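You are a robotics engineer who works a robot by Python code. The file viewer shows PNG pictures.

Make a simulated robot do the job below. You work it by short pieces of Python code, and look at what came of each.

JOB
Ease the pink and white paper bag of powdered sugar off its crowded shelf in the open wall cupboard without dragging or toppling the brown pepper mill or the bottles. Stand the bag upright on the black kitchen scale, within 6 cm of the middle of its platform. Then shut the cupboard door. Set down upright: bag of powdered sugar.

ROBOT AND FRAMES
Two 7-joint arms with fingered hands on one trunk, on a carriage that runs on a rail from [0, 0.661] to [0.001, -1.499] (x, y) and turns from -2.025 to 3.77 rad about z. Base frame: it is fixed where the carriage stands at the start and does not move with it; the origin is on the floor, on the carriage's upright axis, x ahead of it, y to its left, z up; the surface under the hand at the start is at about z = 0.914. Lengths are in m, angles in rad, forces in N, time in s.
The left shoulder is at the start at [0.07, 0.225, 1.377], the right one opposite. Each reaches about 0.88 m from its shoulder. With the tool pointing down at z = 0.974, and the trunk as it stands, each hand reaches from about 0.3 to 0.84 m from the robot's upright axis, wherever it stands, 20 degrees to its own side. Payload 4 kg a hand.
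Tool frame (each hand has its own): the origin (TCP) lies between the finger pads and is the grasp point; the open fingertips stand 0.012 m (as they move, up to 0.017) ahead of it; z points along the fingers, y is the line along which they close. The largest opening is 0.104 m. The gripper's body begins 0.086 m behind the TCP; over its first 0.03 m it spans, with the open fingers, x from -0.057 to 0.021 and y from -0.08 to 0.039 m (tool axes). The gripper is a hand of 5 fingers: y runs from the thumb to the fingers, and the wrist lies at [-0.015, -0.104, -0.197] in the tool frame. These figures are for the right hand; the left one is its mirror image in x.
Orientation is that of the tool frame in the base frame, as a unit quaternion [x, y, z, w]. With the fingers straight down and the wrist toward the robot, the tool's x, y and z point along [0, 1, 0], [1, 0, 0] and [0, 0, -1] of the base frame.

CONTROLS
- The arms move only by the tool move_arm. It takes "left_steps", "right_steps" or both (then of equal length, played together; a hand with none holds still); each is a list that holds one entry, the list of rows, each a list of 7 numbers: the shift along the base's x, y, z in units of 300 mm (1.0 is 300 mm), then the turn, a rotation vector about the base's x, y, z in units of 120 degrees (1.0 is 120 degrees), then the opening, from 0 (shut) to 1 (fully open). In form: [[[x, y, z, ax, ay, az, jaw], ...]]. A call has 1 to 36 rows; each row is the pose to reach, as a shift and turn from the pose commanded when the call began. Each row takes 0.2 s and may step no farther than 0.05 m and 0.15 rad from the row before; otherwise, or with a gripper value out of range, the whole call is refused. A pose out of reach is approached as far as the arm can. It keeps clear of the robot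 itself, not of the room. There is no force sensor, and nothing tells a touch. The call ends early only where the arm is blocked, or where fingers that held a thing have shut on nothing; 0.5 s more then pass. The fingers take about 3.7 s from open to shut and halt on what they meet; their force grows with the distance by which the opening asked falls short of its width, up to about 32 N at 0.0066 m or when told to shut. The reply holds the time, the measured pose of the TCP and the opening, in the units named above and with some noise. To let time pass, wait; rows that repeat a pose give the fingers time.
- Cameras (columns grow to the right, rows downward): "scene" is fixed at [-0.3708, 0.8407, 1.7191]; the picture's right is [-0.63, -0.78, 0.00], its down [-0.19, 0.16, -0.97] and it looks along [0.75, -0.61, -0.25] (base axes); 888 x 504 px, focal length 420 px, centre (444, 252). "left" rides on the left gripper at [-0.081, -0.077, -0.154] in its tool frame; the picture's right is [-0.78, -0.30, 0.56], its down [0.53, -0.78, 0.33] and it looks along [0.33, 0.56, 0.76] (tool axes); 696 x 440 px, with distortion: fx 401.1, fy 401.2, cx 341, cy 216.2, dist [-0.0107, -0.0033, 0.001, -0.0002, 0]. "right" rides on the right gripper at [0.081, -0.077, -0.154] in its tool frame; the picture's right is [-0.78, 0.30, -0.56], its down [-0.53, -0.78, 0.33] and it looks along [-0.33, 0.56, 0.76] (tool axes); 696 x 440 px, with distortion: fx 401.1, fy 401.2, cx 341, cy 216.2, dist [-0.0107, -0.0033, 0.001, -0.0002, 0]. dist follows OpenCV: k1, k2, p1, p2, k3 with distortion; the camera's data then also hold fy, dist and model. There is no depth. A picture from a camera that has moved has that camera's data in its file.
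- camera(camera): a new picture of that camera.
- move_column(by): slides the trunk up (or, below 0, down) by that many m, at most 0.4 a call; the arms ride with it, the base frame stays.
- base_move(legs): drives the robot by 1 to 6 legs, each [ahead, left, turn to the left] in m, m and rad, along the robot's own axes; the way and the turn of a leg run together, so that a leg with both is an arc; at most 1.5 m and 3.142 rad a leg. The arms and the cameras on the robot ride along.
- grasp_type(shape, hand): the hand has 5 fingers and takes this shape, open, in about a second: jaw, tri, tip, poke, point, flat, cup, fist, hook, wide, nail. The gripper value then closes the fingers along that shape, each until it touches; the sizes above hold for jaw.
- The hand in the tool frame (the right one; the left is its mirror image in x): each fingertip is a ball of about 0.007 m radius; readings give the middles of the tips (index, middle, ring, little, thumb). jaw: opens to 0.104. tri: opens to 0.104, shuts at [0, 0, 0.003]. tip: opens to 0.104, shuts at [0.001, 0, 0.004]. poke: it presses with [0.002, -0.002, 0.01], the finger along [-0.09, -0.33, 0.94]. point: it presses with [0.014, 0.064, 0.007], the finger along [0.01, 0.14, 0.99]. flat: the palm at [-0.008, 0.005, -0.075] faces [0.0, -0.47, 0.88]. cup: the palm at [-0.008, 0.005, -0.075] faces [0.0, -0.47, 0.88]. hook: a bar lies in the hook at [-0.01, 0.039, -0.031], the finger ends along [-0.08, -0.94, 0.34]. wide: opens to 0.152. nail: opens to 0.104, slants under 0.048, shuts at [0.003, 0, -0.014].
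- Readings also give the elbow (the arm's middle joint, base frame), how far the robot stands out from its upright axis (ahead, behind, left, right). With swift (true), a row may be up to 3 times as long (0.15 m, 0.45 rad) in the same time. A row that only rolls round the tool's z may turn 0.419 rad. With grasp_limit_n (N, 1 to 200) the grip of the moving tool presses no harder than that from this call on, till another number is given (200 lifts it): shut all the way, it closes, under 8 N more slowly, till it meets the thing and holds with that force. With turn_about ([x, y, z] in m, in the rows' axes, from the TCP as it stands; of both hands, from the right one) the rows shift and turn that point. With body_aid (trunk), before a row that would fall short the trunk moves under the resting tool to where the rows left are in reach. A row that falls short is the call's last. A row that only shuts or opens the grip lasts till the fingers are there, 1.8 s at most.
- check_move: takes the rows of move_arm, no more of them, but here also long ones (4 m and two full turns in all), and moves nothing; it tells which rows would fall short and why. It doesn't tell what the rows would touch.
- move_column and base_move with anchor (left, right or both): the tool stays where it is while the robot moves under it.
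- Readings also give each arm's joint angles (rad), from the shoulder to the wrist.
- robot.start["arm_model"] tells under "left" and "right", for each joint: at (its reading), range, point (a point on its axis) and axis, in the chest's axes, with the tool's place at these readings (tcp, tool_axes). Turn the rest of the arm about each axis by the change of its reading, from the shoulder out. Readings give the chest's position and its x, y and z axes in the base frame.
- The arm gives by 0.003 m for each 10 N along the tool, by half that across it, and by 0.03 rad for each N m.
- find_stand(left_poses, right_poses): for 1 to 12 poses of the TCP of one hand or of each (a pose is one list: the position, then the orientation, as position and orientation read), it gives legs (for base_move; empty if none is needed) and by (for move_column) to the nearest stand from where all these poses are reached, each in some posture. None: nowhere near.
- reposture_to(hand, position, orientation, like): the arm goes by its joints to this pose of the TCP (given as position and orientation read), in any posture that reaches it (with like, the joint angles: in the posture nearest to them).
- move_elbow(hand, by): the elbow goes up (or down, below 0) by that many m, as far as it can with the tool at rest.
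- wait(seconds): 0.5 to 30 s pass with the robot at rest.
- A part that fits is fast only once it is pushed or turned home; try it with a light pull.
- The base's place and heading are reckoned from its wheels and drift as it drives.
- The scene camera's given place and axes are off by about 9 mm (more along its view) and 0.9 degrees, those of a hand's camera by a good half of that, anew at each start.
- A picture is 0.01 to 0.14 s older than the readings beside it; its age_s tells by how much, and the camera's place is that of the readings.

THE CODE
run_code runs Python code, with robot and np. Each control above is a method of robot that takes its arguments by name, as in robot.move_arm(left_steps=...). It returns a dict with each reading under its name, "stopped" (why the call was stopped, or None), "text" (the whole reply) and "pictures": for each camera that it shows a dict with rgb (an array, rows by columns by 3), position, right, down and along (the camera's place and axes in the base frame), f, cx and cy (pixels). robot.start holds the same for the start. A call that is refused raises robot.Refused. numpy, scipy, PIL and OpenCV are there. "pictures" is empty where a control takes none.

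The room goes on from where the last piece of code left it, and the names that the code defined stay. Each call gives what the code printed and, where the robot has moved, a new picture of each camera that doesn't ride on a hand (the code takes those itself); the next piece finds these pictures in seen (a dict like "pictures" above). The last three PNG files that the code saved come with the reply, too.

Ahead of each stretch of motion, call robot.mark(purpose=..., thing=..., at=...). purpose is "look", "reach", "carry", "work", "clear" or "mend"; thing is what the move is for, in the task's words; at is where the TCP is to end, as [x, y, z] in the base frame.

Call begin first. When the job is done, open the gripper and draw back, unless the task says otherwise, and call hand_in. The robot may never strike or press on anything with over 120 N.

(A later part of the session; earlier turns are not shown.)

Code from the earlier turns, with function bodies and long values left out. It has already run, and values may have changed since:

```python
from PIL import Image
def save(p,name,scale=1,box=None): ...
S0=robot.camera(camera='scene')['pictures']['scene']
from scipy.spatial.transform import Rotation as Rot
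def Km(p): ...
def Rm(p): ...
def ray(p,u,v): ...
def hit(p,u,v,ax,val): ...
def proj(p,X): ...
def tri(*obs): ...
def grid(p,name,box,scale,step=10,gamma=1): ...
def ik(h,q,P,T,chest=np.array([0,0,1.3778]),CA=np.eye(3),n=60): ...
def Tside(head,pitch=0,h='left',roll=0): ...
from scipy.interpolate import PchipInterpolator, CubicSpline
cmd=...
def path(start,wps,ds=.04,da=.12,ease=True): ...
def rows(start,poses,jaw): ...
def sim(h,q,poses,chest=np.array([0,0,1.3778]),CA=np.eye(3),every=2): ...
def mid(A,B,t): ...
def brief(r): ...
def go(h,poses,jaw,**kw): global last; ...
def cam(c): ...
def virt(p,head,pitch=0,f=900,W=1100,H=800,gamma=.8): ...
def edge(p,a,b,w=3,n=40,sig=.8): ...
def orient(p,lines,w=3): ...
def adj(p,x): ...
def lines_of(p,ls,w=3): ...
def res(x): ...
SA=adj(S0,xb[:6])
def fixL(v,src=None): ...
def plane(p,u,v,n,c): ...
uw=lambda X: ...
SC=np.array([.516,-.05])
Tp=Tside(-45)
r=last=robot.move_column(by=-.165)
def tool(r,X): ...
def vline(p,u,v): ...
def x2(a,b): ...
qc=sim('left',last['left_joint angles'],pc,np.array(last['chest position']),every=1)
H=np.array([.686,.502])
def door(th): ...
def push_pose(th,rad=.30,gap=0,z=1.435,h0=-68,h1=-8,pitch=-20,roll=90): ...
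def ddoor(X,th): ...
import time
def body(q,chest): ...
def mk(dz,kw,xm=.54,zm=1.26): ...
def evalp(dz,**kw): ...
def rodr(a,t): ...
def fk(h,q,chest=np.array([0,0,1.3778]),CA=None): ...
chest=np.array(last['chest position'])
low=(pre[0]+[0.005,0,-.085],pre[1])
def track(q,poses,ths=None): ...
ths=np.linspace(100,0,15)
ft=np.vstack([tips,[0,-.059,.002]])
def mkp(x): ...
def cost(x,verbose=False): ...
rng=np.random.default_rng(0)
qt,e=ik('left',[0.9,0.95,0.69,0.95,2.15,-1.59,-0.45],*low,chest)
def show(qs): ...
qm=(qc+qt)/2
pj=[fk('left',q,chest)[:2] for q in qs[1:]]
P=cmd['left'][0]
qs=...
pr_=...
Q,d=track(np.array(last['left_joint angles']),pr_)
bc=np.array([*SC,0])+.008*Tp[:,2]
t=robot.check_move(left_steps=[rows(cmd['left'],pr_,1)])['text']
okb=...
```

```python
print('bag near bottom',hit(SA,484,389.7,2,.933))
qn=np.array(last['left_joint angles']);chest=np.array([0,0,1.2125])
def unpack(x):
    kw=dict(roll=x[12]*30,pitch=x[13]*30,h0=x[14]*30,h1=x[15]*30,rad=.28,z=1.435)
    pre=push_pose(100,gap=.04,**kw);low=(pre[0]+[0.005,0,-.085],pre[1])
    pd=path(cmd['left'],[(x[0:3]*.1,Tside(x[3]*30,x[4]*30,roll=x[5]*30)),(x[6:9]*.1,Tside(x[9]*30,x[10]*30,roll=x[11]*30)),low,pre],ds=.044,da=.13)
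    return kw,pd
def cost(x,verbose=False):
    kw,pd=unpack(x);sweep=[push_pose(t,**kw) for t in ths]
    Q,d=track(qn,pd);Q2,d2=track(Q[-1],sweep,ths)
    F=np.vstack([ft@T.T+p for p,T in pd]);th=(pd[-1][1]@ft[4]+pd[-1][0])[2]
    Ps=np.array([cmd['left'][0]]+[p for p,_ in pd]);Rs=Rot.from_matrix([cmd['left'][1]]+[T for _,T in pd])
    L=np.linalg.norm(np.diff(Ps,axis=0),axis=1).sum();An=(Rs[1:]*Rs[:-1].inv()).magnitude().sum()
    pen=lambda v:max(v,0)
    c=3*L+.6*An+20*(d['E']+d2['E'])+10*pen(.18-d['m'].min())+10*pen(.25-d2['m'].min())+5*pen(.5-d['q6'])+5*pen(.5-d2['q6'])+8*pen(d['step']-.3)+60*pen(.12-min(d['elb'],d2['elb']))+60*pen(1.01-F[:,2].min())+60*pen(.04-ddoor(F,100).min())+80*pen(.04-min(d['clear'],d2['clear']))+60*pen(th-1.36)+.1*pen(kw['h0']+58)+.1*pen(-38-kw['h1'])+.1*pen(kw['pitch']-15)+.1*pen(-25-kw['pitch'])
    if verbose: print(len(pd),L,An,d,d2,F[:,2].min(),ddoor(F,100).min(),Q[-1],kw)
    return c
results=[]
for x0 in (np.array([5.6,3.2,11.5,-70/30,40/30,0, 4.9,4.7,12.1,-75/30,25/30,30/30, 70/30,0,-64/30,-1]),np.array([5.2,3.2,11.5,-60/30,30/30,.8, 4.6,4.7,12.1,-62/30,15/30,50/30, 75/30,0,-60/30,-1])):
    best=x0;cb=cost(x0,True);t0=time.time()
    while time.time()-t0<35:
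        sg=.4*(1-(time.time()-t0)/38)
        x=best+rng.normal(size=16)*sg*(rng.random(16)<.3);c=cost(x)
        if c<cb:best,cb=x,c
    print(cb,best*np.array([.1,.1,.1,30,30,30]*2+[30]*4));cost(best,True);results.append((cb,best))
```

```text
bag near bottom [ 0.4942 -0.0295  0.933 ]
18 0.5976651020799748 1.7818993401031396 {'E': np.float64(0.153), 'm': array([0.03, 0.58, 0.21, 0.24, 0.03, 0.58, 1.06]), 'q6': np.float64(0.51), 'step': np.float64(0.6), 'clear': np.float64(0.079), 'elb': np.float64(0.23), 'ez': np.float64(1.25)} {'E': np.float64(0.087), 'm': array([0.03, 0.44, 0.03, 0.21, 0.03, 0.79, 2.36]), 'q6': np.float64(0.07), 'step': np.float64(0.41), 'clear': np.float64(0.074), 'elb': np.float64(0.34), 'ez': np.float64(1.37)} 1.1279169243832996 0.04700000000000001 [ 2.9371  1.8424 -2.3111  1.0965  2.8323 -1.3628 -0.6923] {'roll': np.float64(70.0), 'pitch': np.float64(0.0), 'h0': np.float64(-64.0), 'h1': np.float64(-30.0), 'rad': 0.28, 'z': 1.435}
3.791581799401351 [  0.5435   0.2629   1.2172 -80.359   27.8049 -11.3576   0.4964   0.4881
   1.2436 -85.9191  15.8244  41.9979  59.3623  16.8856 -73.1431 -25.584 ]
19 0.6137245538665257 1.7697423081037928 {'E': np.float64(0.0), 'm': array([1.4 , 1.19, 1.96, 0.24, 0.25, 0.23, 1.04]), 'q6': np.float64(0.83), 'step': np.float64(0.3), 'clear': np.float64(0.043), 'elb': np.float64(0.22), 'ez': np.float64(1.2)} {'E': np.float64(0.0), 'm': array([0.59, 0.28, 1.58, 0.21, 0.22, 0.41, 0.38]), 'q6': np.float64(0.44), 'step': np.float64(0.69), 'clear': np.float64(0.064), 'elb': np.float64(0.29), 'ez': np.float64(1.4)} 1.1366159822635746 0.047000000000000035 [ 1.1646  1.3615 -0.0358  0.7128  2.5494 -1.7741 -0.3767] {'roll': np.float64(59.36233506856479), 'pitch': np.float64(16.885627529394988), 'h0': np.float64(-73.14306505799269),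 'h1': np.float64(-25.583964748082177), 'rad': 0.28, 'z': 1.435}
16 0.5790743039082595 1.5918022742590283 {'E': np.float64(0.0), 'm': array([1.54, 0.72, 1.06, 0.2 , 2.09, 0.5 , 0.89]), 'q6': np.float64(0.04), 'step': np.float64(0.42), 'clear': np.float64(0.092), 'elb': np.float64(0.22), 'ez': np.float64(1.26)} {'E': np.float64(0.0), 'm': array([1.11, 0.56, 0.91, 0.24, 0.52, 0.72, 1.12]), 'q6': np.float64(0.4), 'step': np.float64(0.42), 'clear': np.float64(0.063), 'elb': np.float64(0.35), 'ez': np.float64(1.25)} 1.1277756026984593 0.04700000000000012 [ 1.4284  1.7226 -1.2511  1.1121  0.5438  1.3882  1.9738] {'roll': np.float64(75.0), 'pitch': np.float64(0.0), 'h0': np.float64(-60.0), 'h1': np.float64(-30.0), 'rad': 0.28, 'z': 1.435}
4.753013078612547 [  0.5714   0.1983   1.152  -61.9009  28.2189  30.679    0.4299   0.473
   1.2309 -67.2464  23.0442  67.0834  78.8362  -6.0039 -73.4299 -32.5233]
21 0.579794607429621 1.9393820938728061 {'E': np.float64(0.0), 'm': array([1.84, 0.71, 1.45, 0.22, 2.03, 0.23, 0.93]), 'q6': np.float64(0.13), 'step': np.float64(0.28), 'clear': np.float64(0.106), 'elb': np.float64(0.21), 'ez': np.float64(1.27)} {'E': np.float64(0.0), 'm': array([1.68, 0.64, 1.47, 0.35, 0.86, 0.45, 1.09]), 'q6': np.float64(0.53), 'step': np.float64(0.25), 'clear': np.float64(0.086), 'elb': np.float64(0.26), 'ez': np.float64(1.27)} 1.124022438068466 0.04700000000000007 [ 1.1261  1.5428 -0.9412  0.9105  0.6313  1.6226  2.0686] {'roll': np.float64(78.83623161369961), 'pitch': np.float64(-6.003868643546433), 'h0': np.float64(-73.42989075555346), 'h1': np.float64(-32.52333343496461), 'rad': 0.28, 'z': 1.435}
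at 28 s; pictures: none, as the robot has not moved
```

```python
kw=dict(roll=80,pitch=-6,h0=-70,h1=-28,rad=.28,z=1.435)
pre=push_pose(100,gap=.04,**kw);low=(pre[0]+[0.006,-.005,-.08],pre[1])
wps=[(np.array([.55,.235,1.16]),Tside(-62,29,roll=32)),(np.array([.44,.473,1.23]),Tside(-67,19,roll=67)),low,pre]
pd=path(cmd['left'],wps,ds=.044,da=.13)
q=sim('left',qn,pd,chest)
sweep=[push_pose(t,**kw) for t in np.linspace(100,0,21)];sim('left',q,sweep,chest)
pf=path(cmd['left'],wps,ds=.01,da=.03);Q,d=track(qn,pf);print(d,Q[-1],ddoor(np.vstack([ft@T.T+p for p,T in pf]),100).min())
print(track(Q[-1],sweep,np.linspace(100,0,21))[1])
print(len(pd),robot.check_move(left_steps=[rows(cmd['left'],pd+sweep[::2],1)])['text'])
```

```text
0 [0.56  0.176 1.15 ] q [ 0.92  0.94 -0.65  2.3   0.64 -1.39  1.98] e 0.000 elb [0.25 0.49 1.1 ] wr [0.37 0.24 1.25]
2 [0.558 0.19  1.152] q [ 0.77  1.12 -0.59  2.3   0.64 -0.98  1.83] e 0.000 elb [0.19 0.53 1.11] wr [0.37 0.29 1.23]
4 [0.553 0.217 1.157] q [ 0.63  1.32 -0.56  2.23  0.72 -0.5   1.65] e 0.000 elb [0.14 0.55 1.15] wr [0.38 0.34 1.21]
6 [0.541 0.26  1.165] q [ 0.98  1.54 -1.05  2.11  0.45  0.04  1.84] e 0.000 elb [0.1  0.56 1.21] wr [0.38 0.41 1.19]
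8 [0.505 0.335 1.185] q [ 0.84  1.73 -1.02  1.96  0.59  0.53  1.64] e 0.000 elb [0.05 0.56 1.25] wr [0.36 0.5  1.18]
10 [0.468 0.409 1.207] q [ 0.84  1.82 -1.08  1.76  0.56  0.94  1.63] e 0.000 elb [0.03 0.56 1.26] wr [0.34 0.59 1.19]
12 [0.437 0.483 1.234] q [ 0.87  1.78 -1.1   1.46  0.54  1.32  1.66] e 0.000 elb [0.03 0.56 1.25] wr [0.33 0.67 1.19]
14 [0.417 0.557 1.264] q [ 0.91  1.66 -1.13  1.13  0.69  1.62  1.72] e 0.000 elb [0.07 0.57 1.23] wr [0.33 0.74 1.17]
16 [0.404 0.592 1.315] q [ 0.97  1.58 -1.07  0.97  0.79  1.71  1.83] e 0.000 elb [0.09 0.57 1.21] wr [0.34 0.77 1.19]
18 [0.4   0.595 1.379] q [ 1.09  1.58 -0.94  0.95  0.67  1.59  1.99] e 0.000 elb [0.09 0.57 1.22] wr [0.33 0.77 1.25]
0 [0.393 0.556 1.379] q [ 1.02  1.7  -1.    1.21  0.79  1.53  1.83] e 0.000 elb [0.05 0.56 1.24] wr [0.33 0.73 1.25]
2 [0.387 0.504 1.379] q [ 1.02  1.85 -1.08  1.51  0.91  1.4   1.61] e 0.000 elb [0.01 0.56 1.26] wr [0.31 0.67 1.25]
4 [0.39  0.452 1.379] q [ 1.04  1.93 -1.11  1.75  0.99  1.26  1.41] e 0.000 elb [-0.01  0.55  1.27] wr [0.3  0.61 1.25]
6 [0.402 0.402 1.379] q [ 1.07  1.94 -1.11  1.95  1.08  1.1   1.2 ] e 0.000 elb [-0.02  0.55  1.27] wr [0.3  0.56 1.25]
8 [0.423 0.354 1.379] q [ 1.11  1.89 -1.09  2.09  1.2   0.92  0.96] e 0.000 elb [-0.01  0.55  1.26] wr [0.31 0.5  1.25]
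10 [0.452 0.312 1.379] q [ 1.14  1.77 -1.06  2.17  1.37  0.76  0.67] e 0.000 elb [0.03 0.56 1.24] wr [0.33 0.45 1.25]
12 [0.487 0.276 1.379] q [ 1.17  1.61 -1.04  2.19  1.6   0.64  0.31] e 0.000 elb [0.08 0.57 1.22] wr [0.35 0.4  1.25]
14 [0.527 0.246 1.379] q [ 1.19  1.42 -1.02  2.16  1.84  0.58 -0.06] e 0.000 elb [0.14 0.56 1.2 ] wr [0.38 0.36 1.25]
16 [0.572 0.223 1.379] q [ 1.22  1.25 -1.04  2.08  2.01  0.58 -0.35] e 0.000 elb [0.19 0.54 1.18] wr [0.42 0.33 1.25]
18 [0.618 0.209 1.379] q [ 1.27  1.1  -1.07  1.97  2.09  0.59 -0.53] e 0.000 elb [0.24 0.52 1.17] wr [0.46 0.3  1.25]
20 [0.666 0.202 1.379] q [ 1.31  0.97 -1.1   1.82  2.1   0.6  -0.61] e 0.000 elb [0.27 0.49 1.17] wr [0.5  0.29 1.25]
{'E': np.float64(0.003), 'm': array([1.67, 0.77, 1.25, 0.2 , 1.8 , 0.27, 1.  ]), 'q6': np.float64(0.03), 'step': np.float64(0.38), 'clear': np.float64(0.119), 'elb': np.float64(0.21), 'ez': np.float64(1.25)} [ 1.2957  1.5771 -1.1474  0.9539  0.6635  1.5893  1.9885] 0.046440085606475744
{'E': np.float64(0.0), 'm': array([1.5 , 0.65, 1.25, 0.32, 0.76, 0.5 , 1.14]), 'q6': np.float64(0.62), 'step': np.float64(0.19), 'clear': np.float64(0.085), 'elb': np.float64(0.29), 'ez': np.float64(1.25)}
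19 every row is in reach
left fingertips at the last pose, as now bent (base frame): [[0.664, 0.208, 1.437], [0.675, 0.223, 1.434], [0.678, 0.238, 1.432], [0.669, 0.26, 1.424], [0.668, 0.189, 1.319]]
at 28 s; pictures: scene
```

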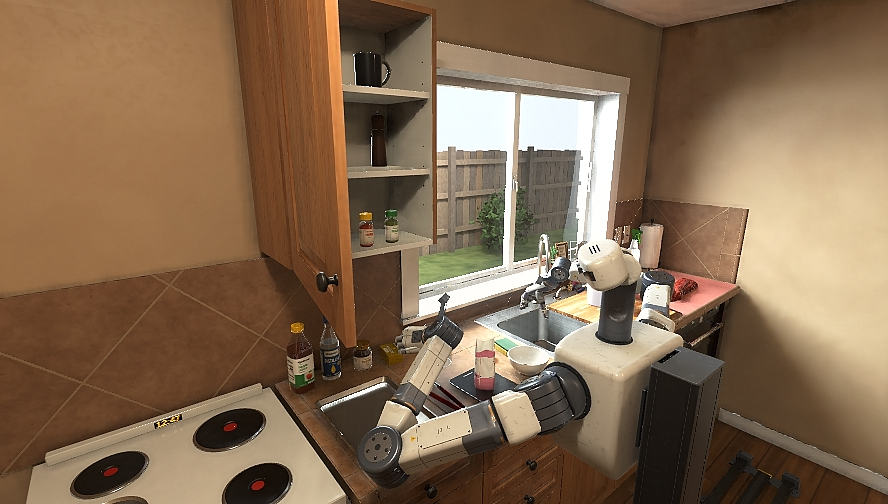

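```python
robot.mark(purpose='reach',thing='cupboard door',at=list(pre[0]))
r=go('left',pd,1)
L11=cam('left');save(L11,'l.png',2)
S11=cam('scene');grid(S11,'c.png',(230,230,400,400),6,gamma=.8)
```

```text
stopped: None
  clock 32.3
  left_position [0.3976, 0.5956, 1.378]
  left_orientation [0.646, 0.172, 0.064, 0.741]
  left_width 0.1014
  left_joint angles [1.114, 1.581, -0.972, 0.956, 0.67, 1.593, 1.984]
  left_elbow [0.0873, 0.5638, 1.2174]
  right_position [0.5994, -0.3998, 1.0857]
  right_joint angles [2.011, 1.206, -1.923, 1.682, -1.721, 1.04, -2.613]
  right_elbow [0.1992, -0.5361, 1.266]
  chest position [0.0006, 0.0009, 1.2109]
  robot x, y, heading [-0.0007, -0.0004, 0.0]
at 32 s; pictures: scene, l.png, c.png
```

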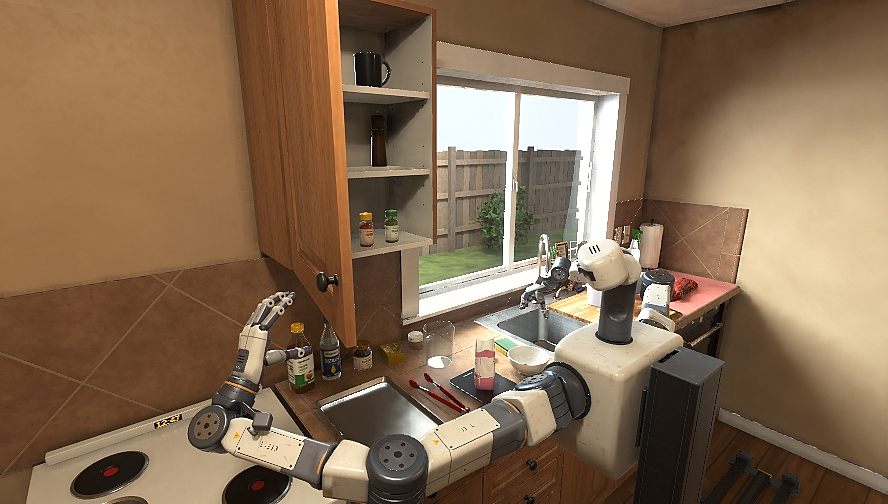

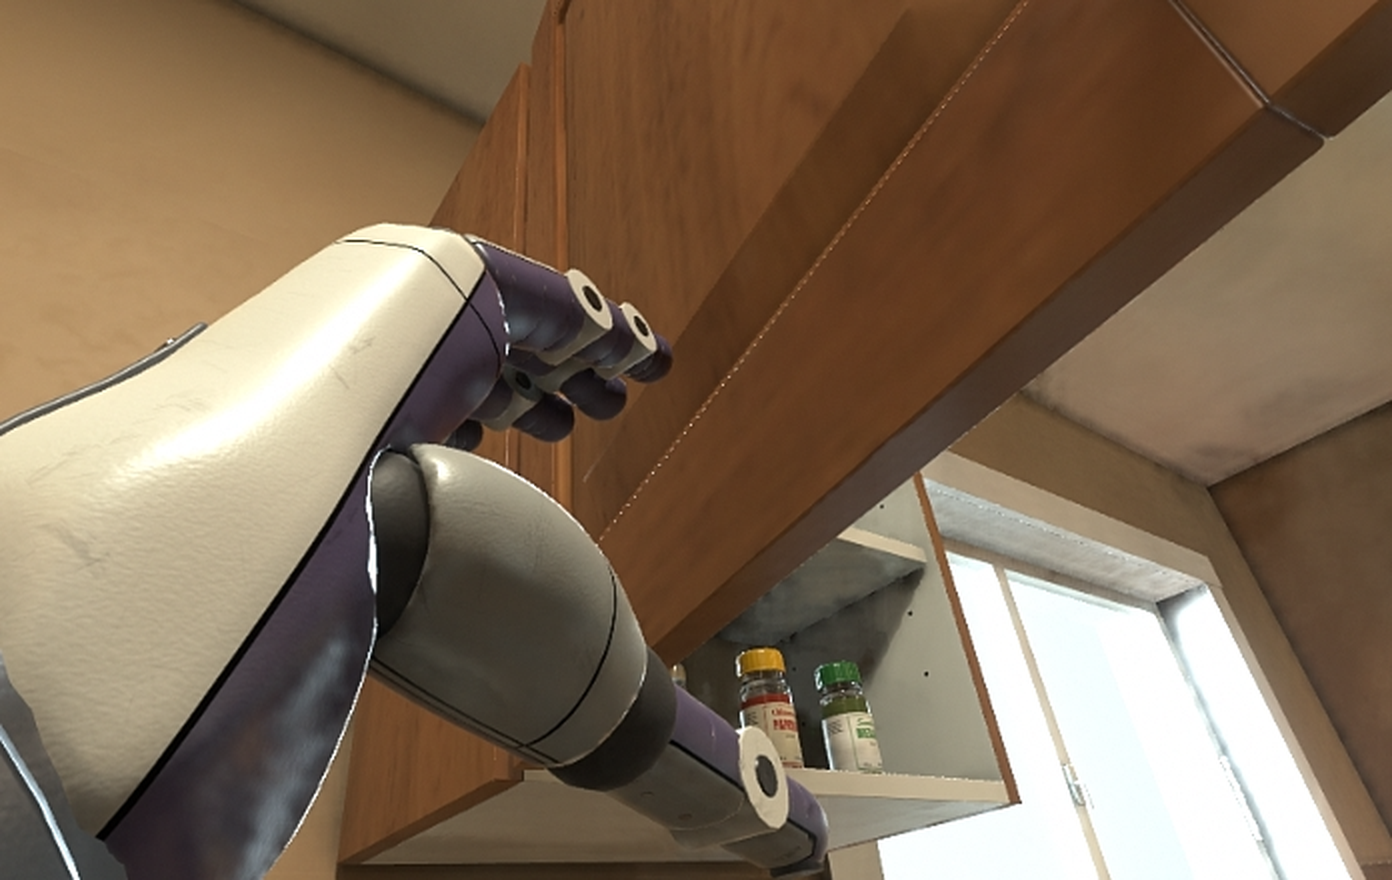

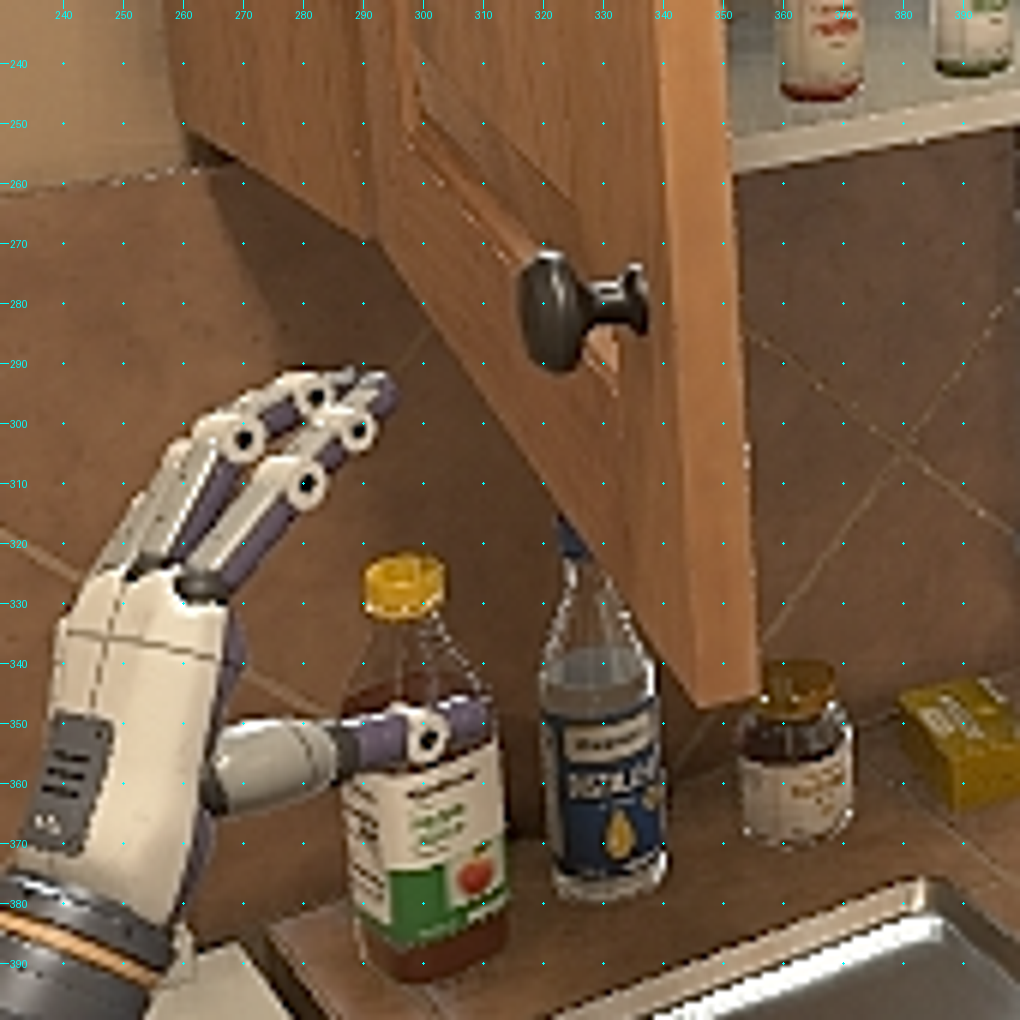

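```python
D=fixL(L11)
def pl2(p,a,b):
    n=np.cross(ray(p,*a)[1],ray(p,*b)[1]);n/=np.linalg.norm(n);return n,n@p['position']
n,c=pl2(SA,*edge(S0,(296,274),(343,343),2)[:2])
print('bottom edge',[plane(D,u/2,v/2,n,c) for u,v in[(1266,106),(950,385),(655,645)]])
print('rail top',[plane(D,u/2,v/2,door(100)[1],door(100)[1][:2]@H) for u,v in[(1025,3),(610,530),(1266,106),(655,645)]])
print('front right corner',tri((D,1021/2,803/2),(SA,436.6,243)),hit(D,1021/2,803/2,1,.006))
print('front left',hit(D,513/2,781/2,1,.506),'back left',hit(D,338/2,863/2,1,.506))
```

```text
bottom edge [array([0.2662, 0.5732, 1.4034]), array([0.3424, 0.5598, 1.4034]), array([0.5076, 0.5308, 1.4033])]
rail top [array([0.2865, 0.5724, 1.47  ]), array([0.5397, 0.5278, 1.4689]), array([0.2662, 0.576 , 1.401 ]), array([0.5027, 0.5343, 1.4011])]
front right corner (array([0.7105, 0.0014, 1.3996]), [0.0004, 0.0004]) [0.7079 0.006  1.3992]
front left [0.6801 0.506  1.393 ] back left [0.9877 0.506  1.3993]
at 32 s; pictures: none, as the robot has not moved
```

```python
angs=[100,98.5,96.3,93.3,89.5,85.3,81,76.5,72,67.5,63,58.5,54,49.5,45,40.7,36.6,32.7,29,25.5,22.2,19.1,16.3,13.8,11.6,9.7,8.2,7]
pw=[push_pose(100,gap=.026,**kw),push_pose(100,gap=.01,**kw)]+[push_pose(t,**kw) for t in angs]
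t=robot.check_move(left_steps=[rows(cmd['left'],pw,1)])['text'];print(t)
if t.startswith('every row'):
    robot.mark(purpose='work',thing='cupboard door',at=list(push_pose(0,**kw)[0]))
    r=go('left',pw,1);print(r['left_fingertips'])
    L12=cam('left');save(L12,'l.png',2)
    S12=cam('scene');grid(S12,'c.png',(270,160,460,310),6,gamma=.8)
```

```text
every row is in reach
left fingertips at the last pose, as now bent (base frame): [[0.631, 0.212, 1.437], [0.642, 0.226, 1.434], [0.646, 0.241, 1.432], [0.638, 0.263, 1.424], [0.634, 0.193, 1.319]]
stopped: None
  clock 38.7
  left_position [0.6319, 0.2063, 1.3787]
  left_orientation [0.552, 0.379, 0.308, 0.676]
  left_width 0.1039
  left_joint angles [1.384, 1.079, -1.213, 1.925, 2.094, 0.646, -0.511]
  left_elbow [0.2451, 0.516, 1.1837]
  right_position [0.5995, -0.3999, 1.0856]
  right_joint angles [2.007, 1.208, -1.918, 1.681, -1.723, 1.042, -2.613]
  right_elbow [0.1961, -0.5359, 1.2638]
  chest position [0.0006, 0.0007, 1.2107]
  robot x, y, heading [-0.0007, -0.0004, 0.0]
[[-0.0056, 0.0593, 0.0024], [0.0105, 0.0587, 0.0041], [0.0268, 0.0602, -0.0002], [0.0433, 0.0572, -0.0188], [-0.0005, -0.06, 0.002]]
at 39 s; pictures: scene, l.png, c.png
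```

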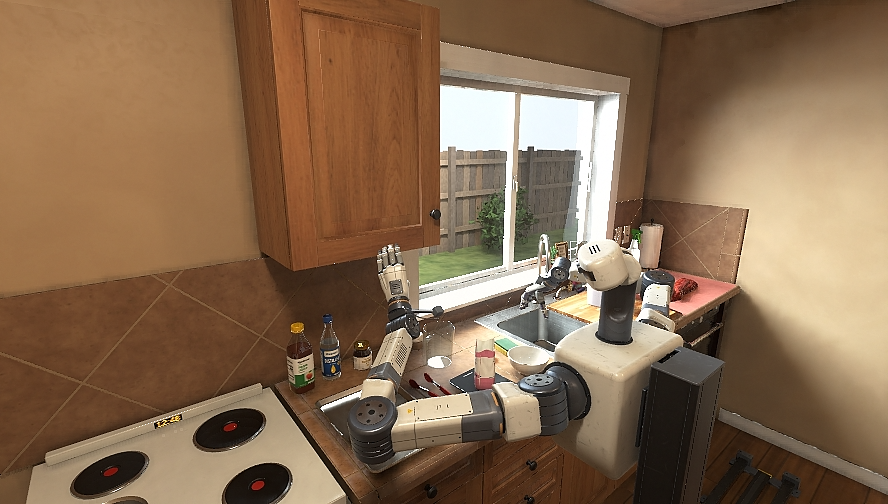

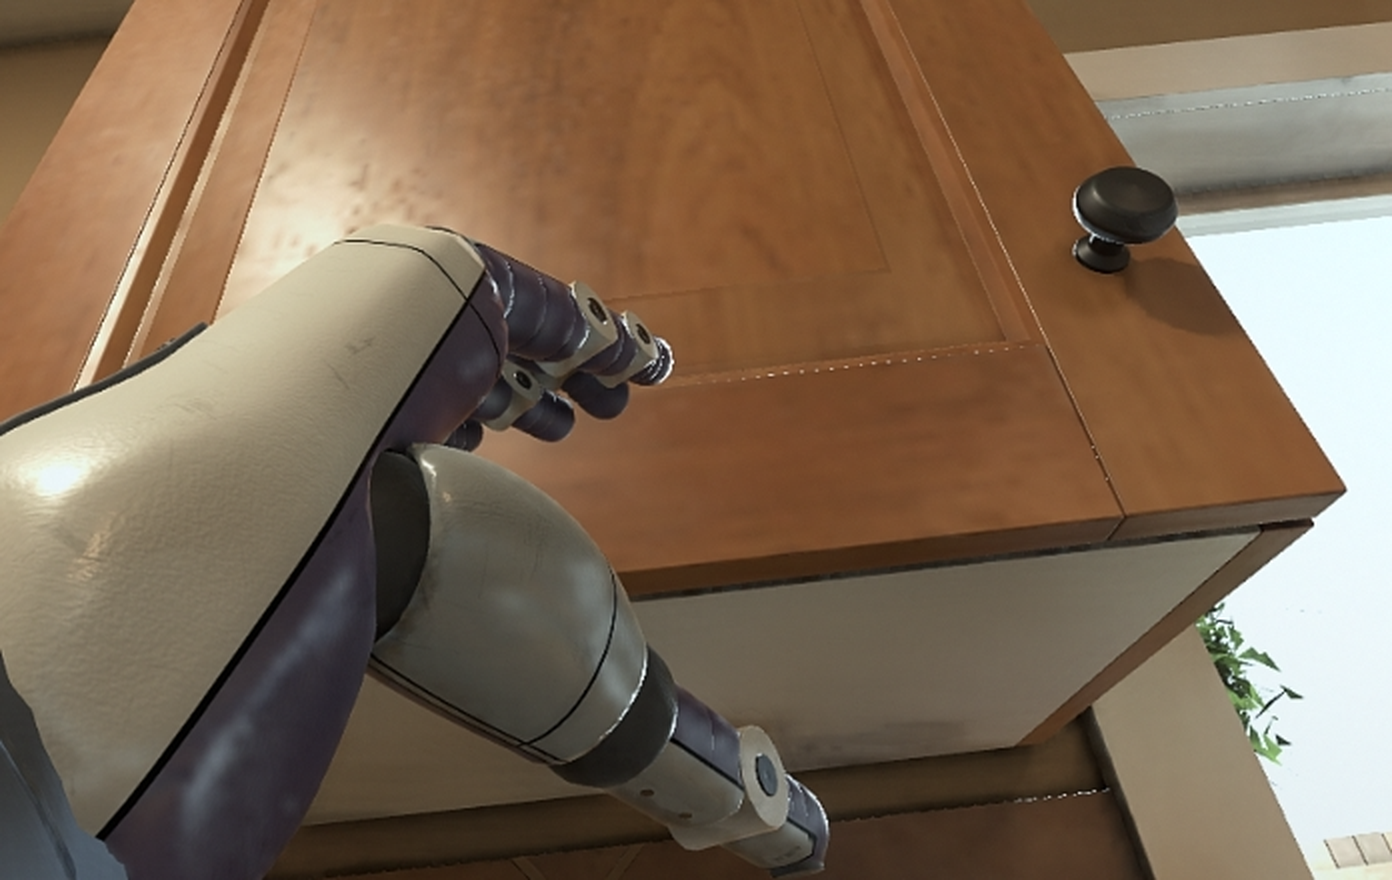

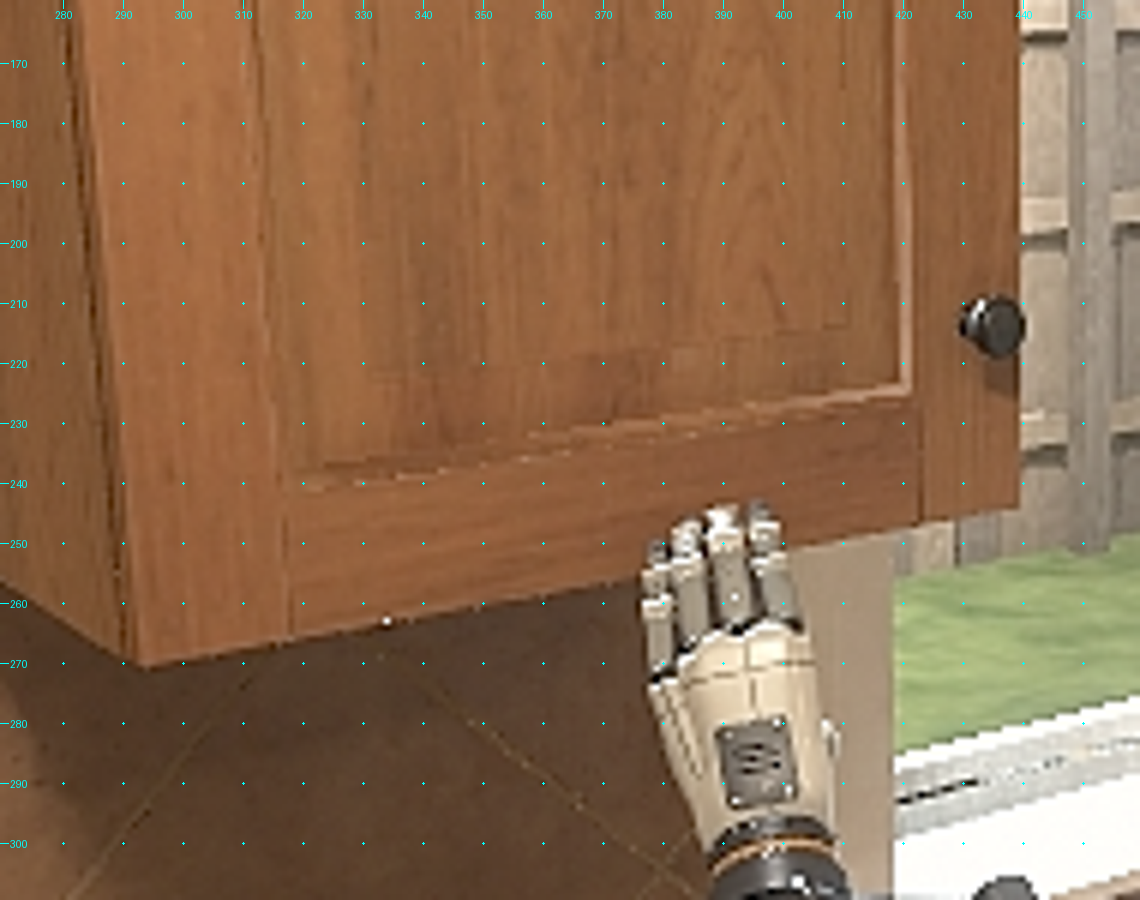

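```python
D=fixL(L12)
eo=edge(L12,(320,285.5),(555,258.5),3);ec=edge(L12,(325,299.5),(620,267.5),2)
print(eo,ec)
o=[hit(D,*eo[i],2,1.403) for i in(0,1)];c=[hit(D,*ec[i],2,1.40) for i in(0,1)]
ang=lambda l:np.degrees(np.arctan2(l[0][0]-l[1][0],l[0][1]-l[1][1]))
print('door outer',o,ang(o),'carcass',c,ang(c))
print('corner outer',hit(D,1346/2,490/2,2,1.403),'inner',hit(D,1311/2,517/2,2,1.403),'carcass',hit(D,1313/2,525/2,2,1.40))
print('scene',hit(SA,293,270.7,2,1.403),hit(SA,439.3,244,2,1.403))
grid(L12,'l.png',(540,220,696,310),8,20,gamma=.7)
grid(S12,'a.png',(420,300,570,430),7)
```

```text
(array([319.8899, 284.5417]), array([554.9141, 257.7522]), np.float64(0.08644691022828901), np.int64(38)) (array([325.0299, 299.7754]), array([619.8742, 266.3402]), np.float64(0.08824257294479394), np.int64(38))
door outer [array([0.6891, 0.2236, 1.403 ]), array([0.6891, 0.0767, 1.403 ])] -0.028832183702620914 carcass [array([0.7063, 0.2223, 1.4   ]), array([0.707 , 0.0277, 1.4   ])] -0.21043494768990376
corner outer [0.6904 0.0005 1.403 ] inner [0.708  0.0014 1.403 ] carcass [0.7077 0.0025 1.4   ]
scene [0.6793 0.5008 1.403 ] [0.6807 0.0128 1.403 ]
at 39 s; pictures: l.png, a.png
```

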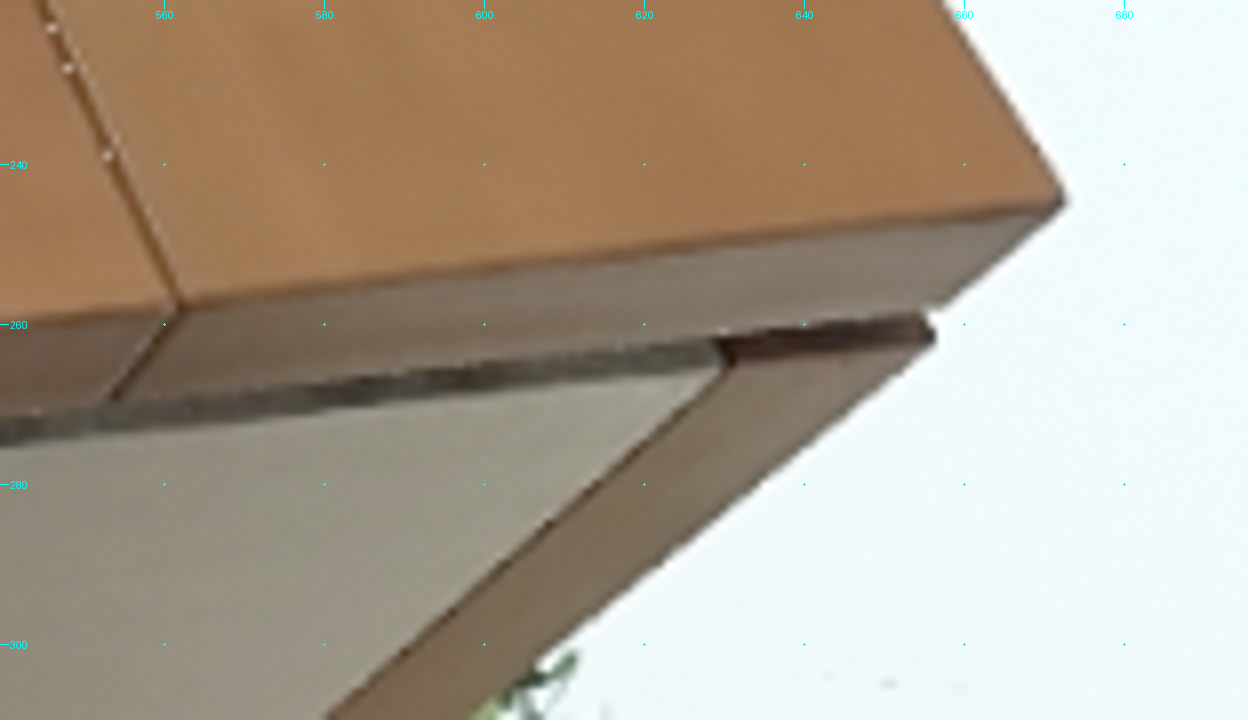

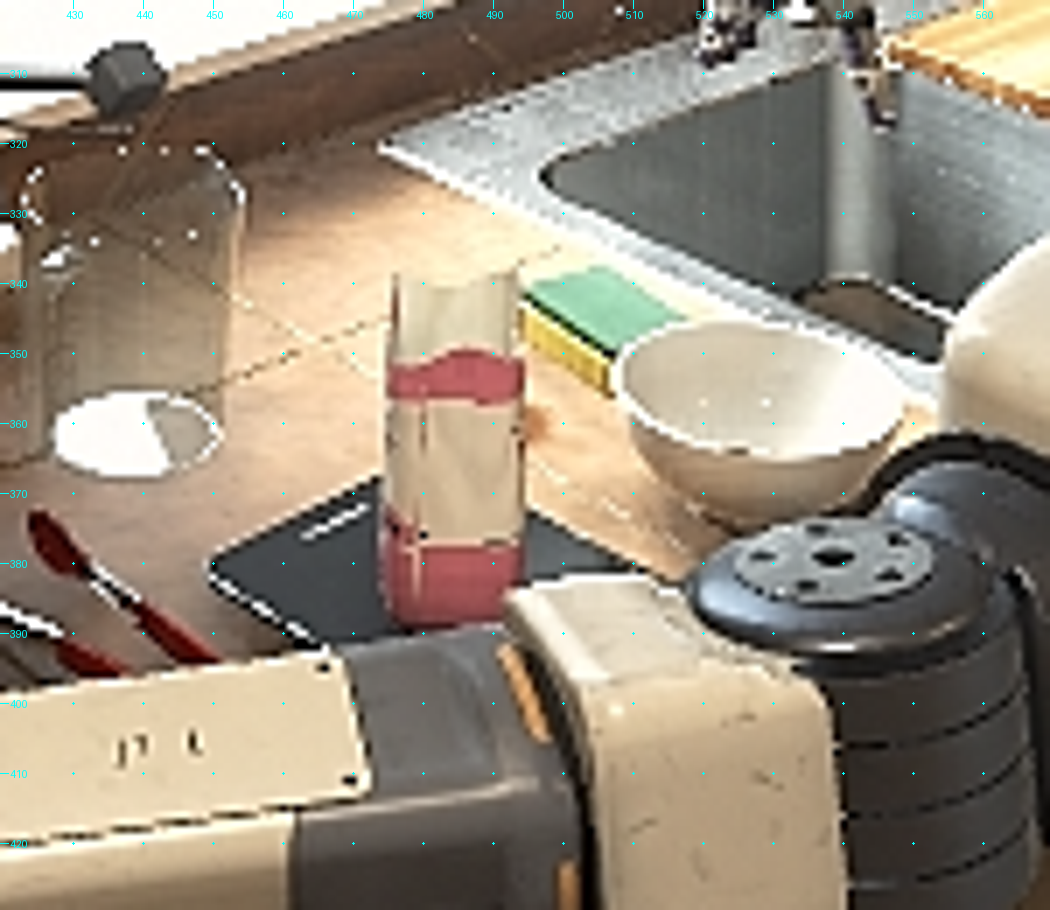

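```python
Pe=cmd['left'][0]+[-.075,.04,-.05]
pe=path(cmd['left'],[(Pe,cmd['left'][1])],ds=.035)
print(track(np.array(last['left_joint angles']),pe,[0]*len(pe))[1])
t=robot.check_move(left_steps=[rows(cmd['left'],pe,1)])['text'];print(t)
if t.startswith('every row'):
    robot.mark(purpose='clear',thing='cupboard door',at=list(Pe))
    r=go('left',pe,1)
    L13=cam('left');save(L13,'l.png',1.5)
    S13=cam('scene')
    Image.fromarray(np.hstack([S0['rgb'][290:440,270:570],S13['rgb'][290:440,270:570]]).astype(np.uint8)).resize((1500,375),Image.LANCZOS).save('cmp.png')
    print('bag centre',hit(SA,484,389.7,2,.933)+.04*Tp[:,2],'scale centre',np.mean([hit(SA,*uv,2,.933) for uv in [(447,380),(480,363.5),(528,388.5),(494,410)]],0))
```

```text
{'E': np.float64(0.0), 'm': array([1.61, 1.21, 1.34, 0.35, 0.79, 1.23, 2.51]), 'q6': np.float64(0.66), 'step': np.float64(0.09), 'clear': np.float64(0.136), 'elb': np.float64(0.3), 'ez': np.float64(1.19)}
every row is in reach
left fingertips at the last pose, as now bent (base frame): [[0.557, 0.251, 1.387], [0.566, 0.264, 1.384], [0.571, 0.281, 1.382], [0.563, 0.303, 1.374], [0.559, 0.233, 1.269]]
stopped: None
  clock 40.0
  left_position [0.5573, 0.2457, 1.3278]
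  left_orientation [0.552, 0.379, 0.308, 0.676]
  left_width 0.1039
  left_joint angles [1.216, 1.353, -1.21, 2.166, 1.943, 0.771, -0.356]
  left_elbow [0.1592, 0.549, 1.1859]
  right_position [0.5993, -0.4001, 1.0856]
  right_joint angles [2.007, 1.208, -1.918, 1.681, -1.723, 1.042, -2.613]
  right_elbow [0.1961, -0.5359, 1.2638]
  chest position [0.0005, 0.0008, 1.2107]
  robot x, y, heading [-0.0007, -0.0004, 0.0]
bag centre [ 0.5225 -0.0578  0.933 ] scale centre [ 0.512  -0.0588  0.933 ]
at 40 s; pictures: scene, l.png, cmp.png
```

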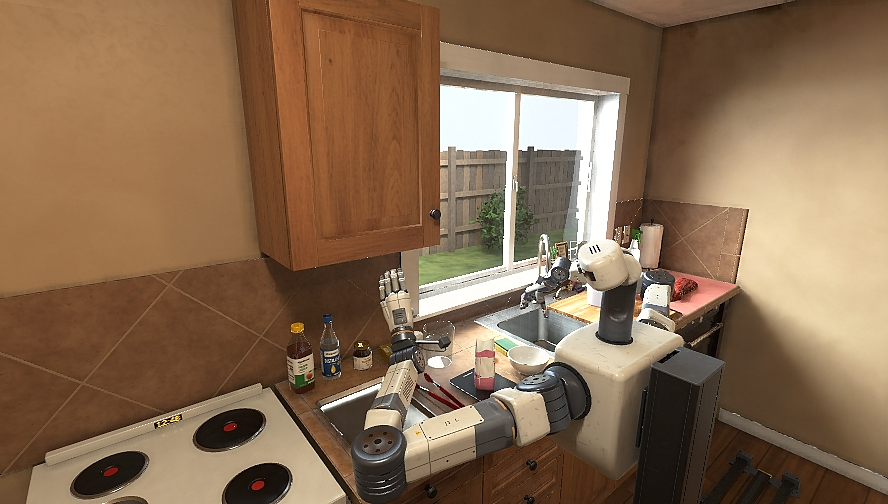

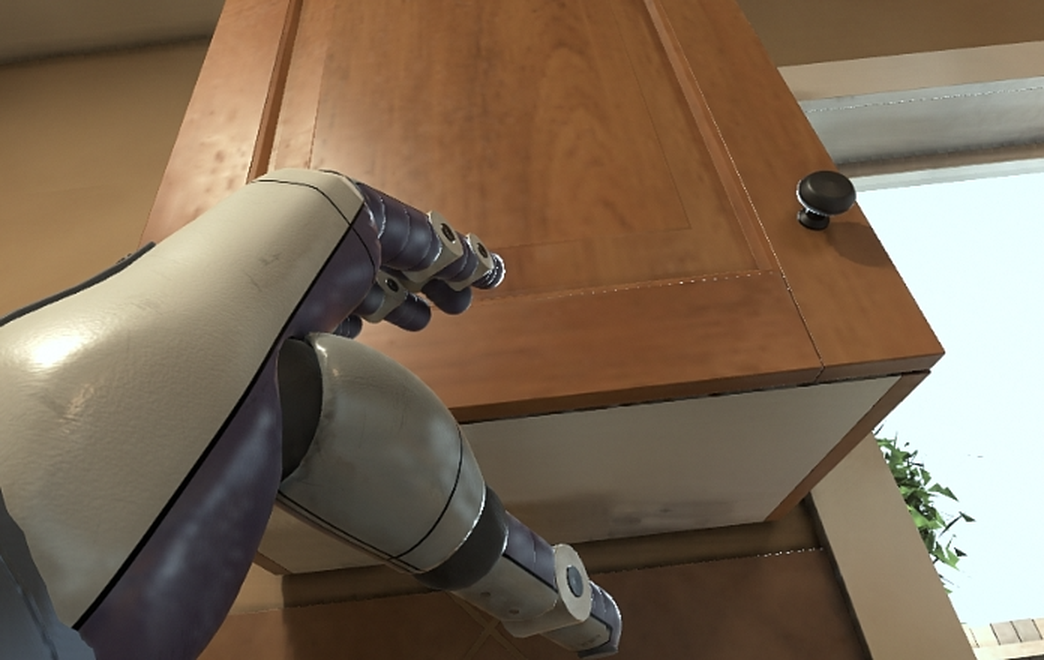

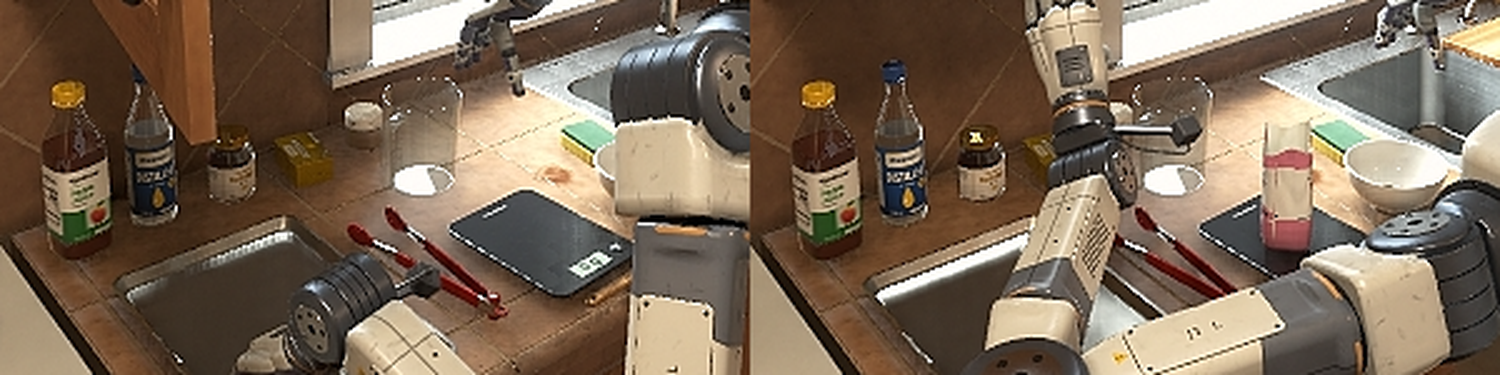

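Request:
hand_in()

```text
Handed in.
```

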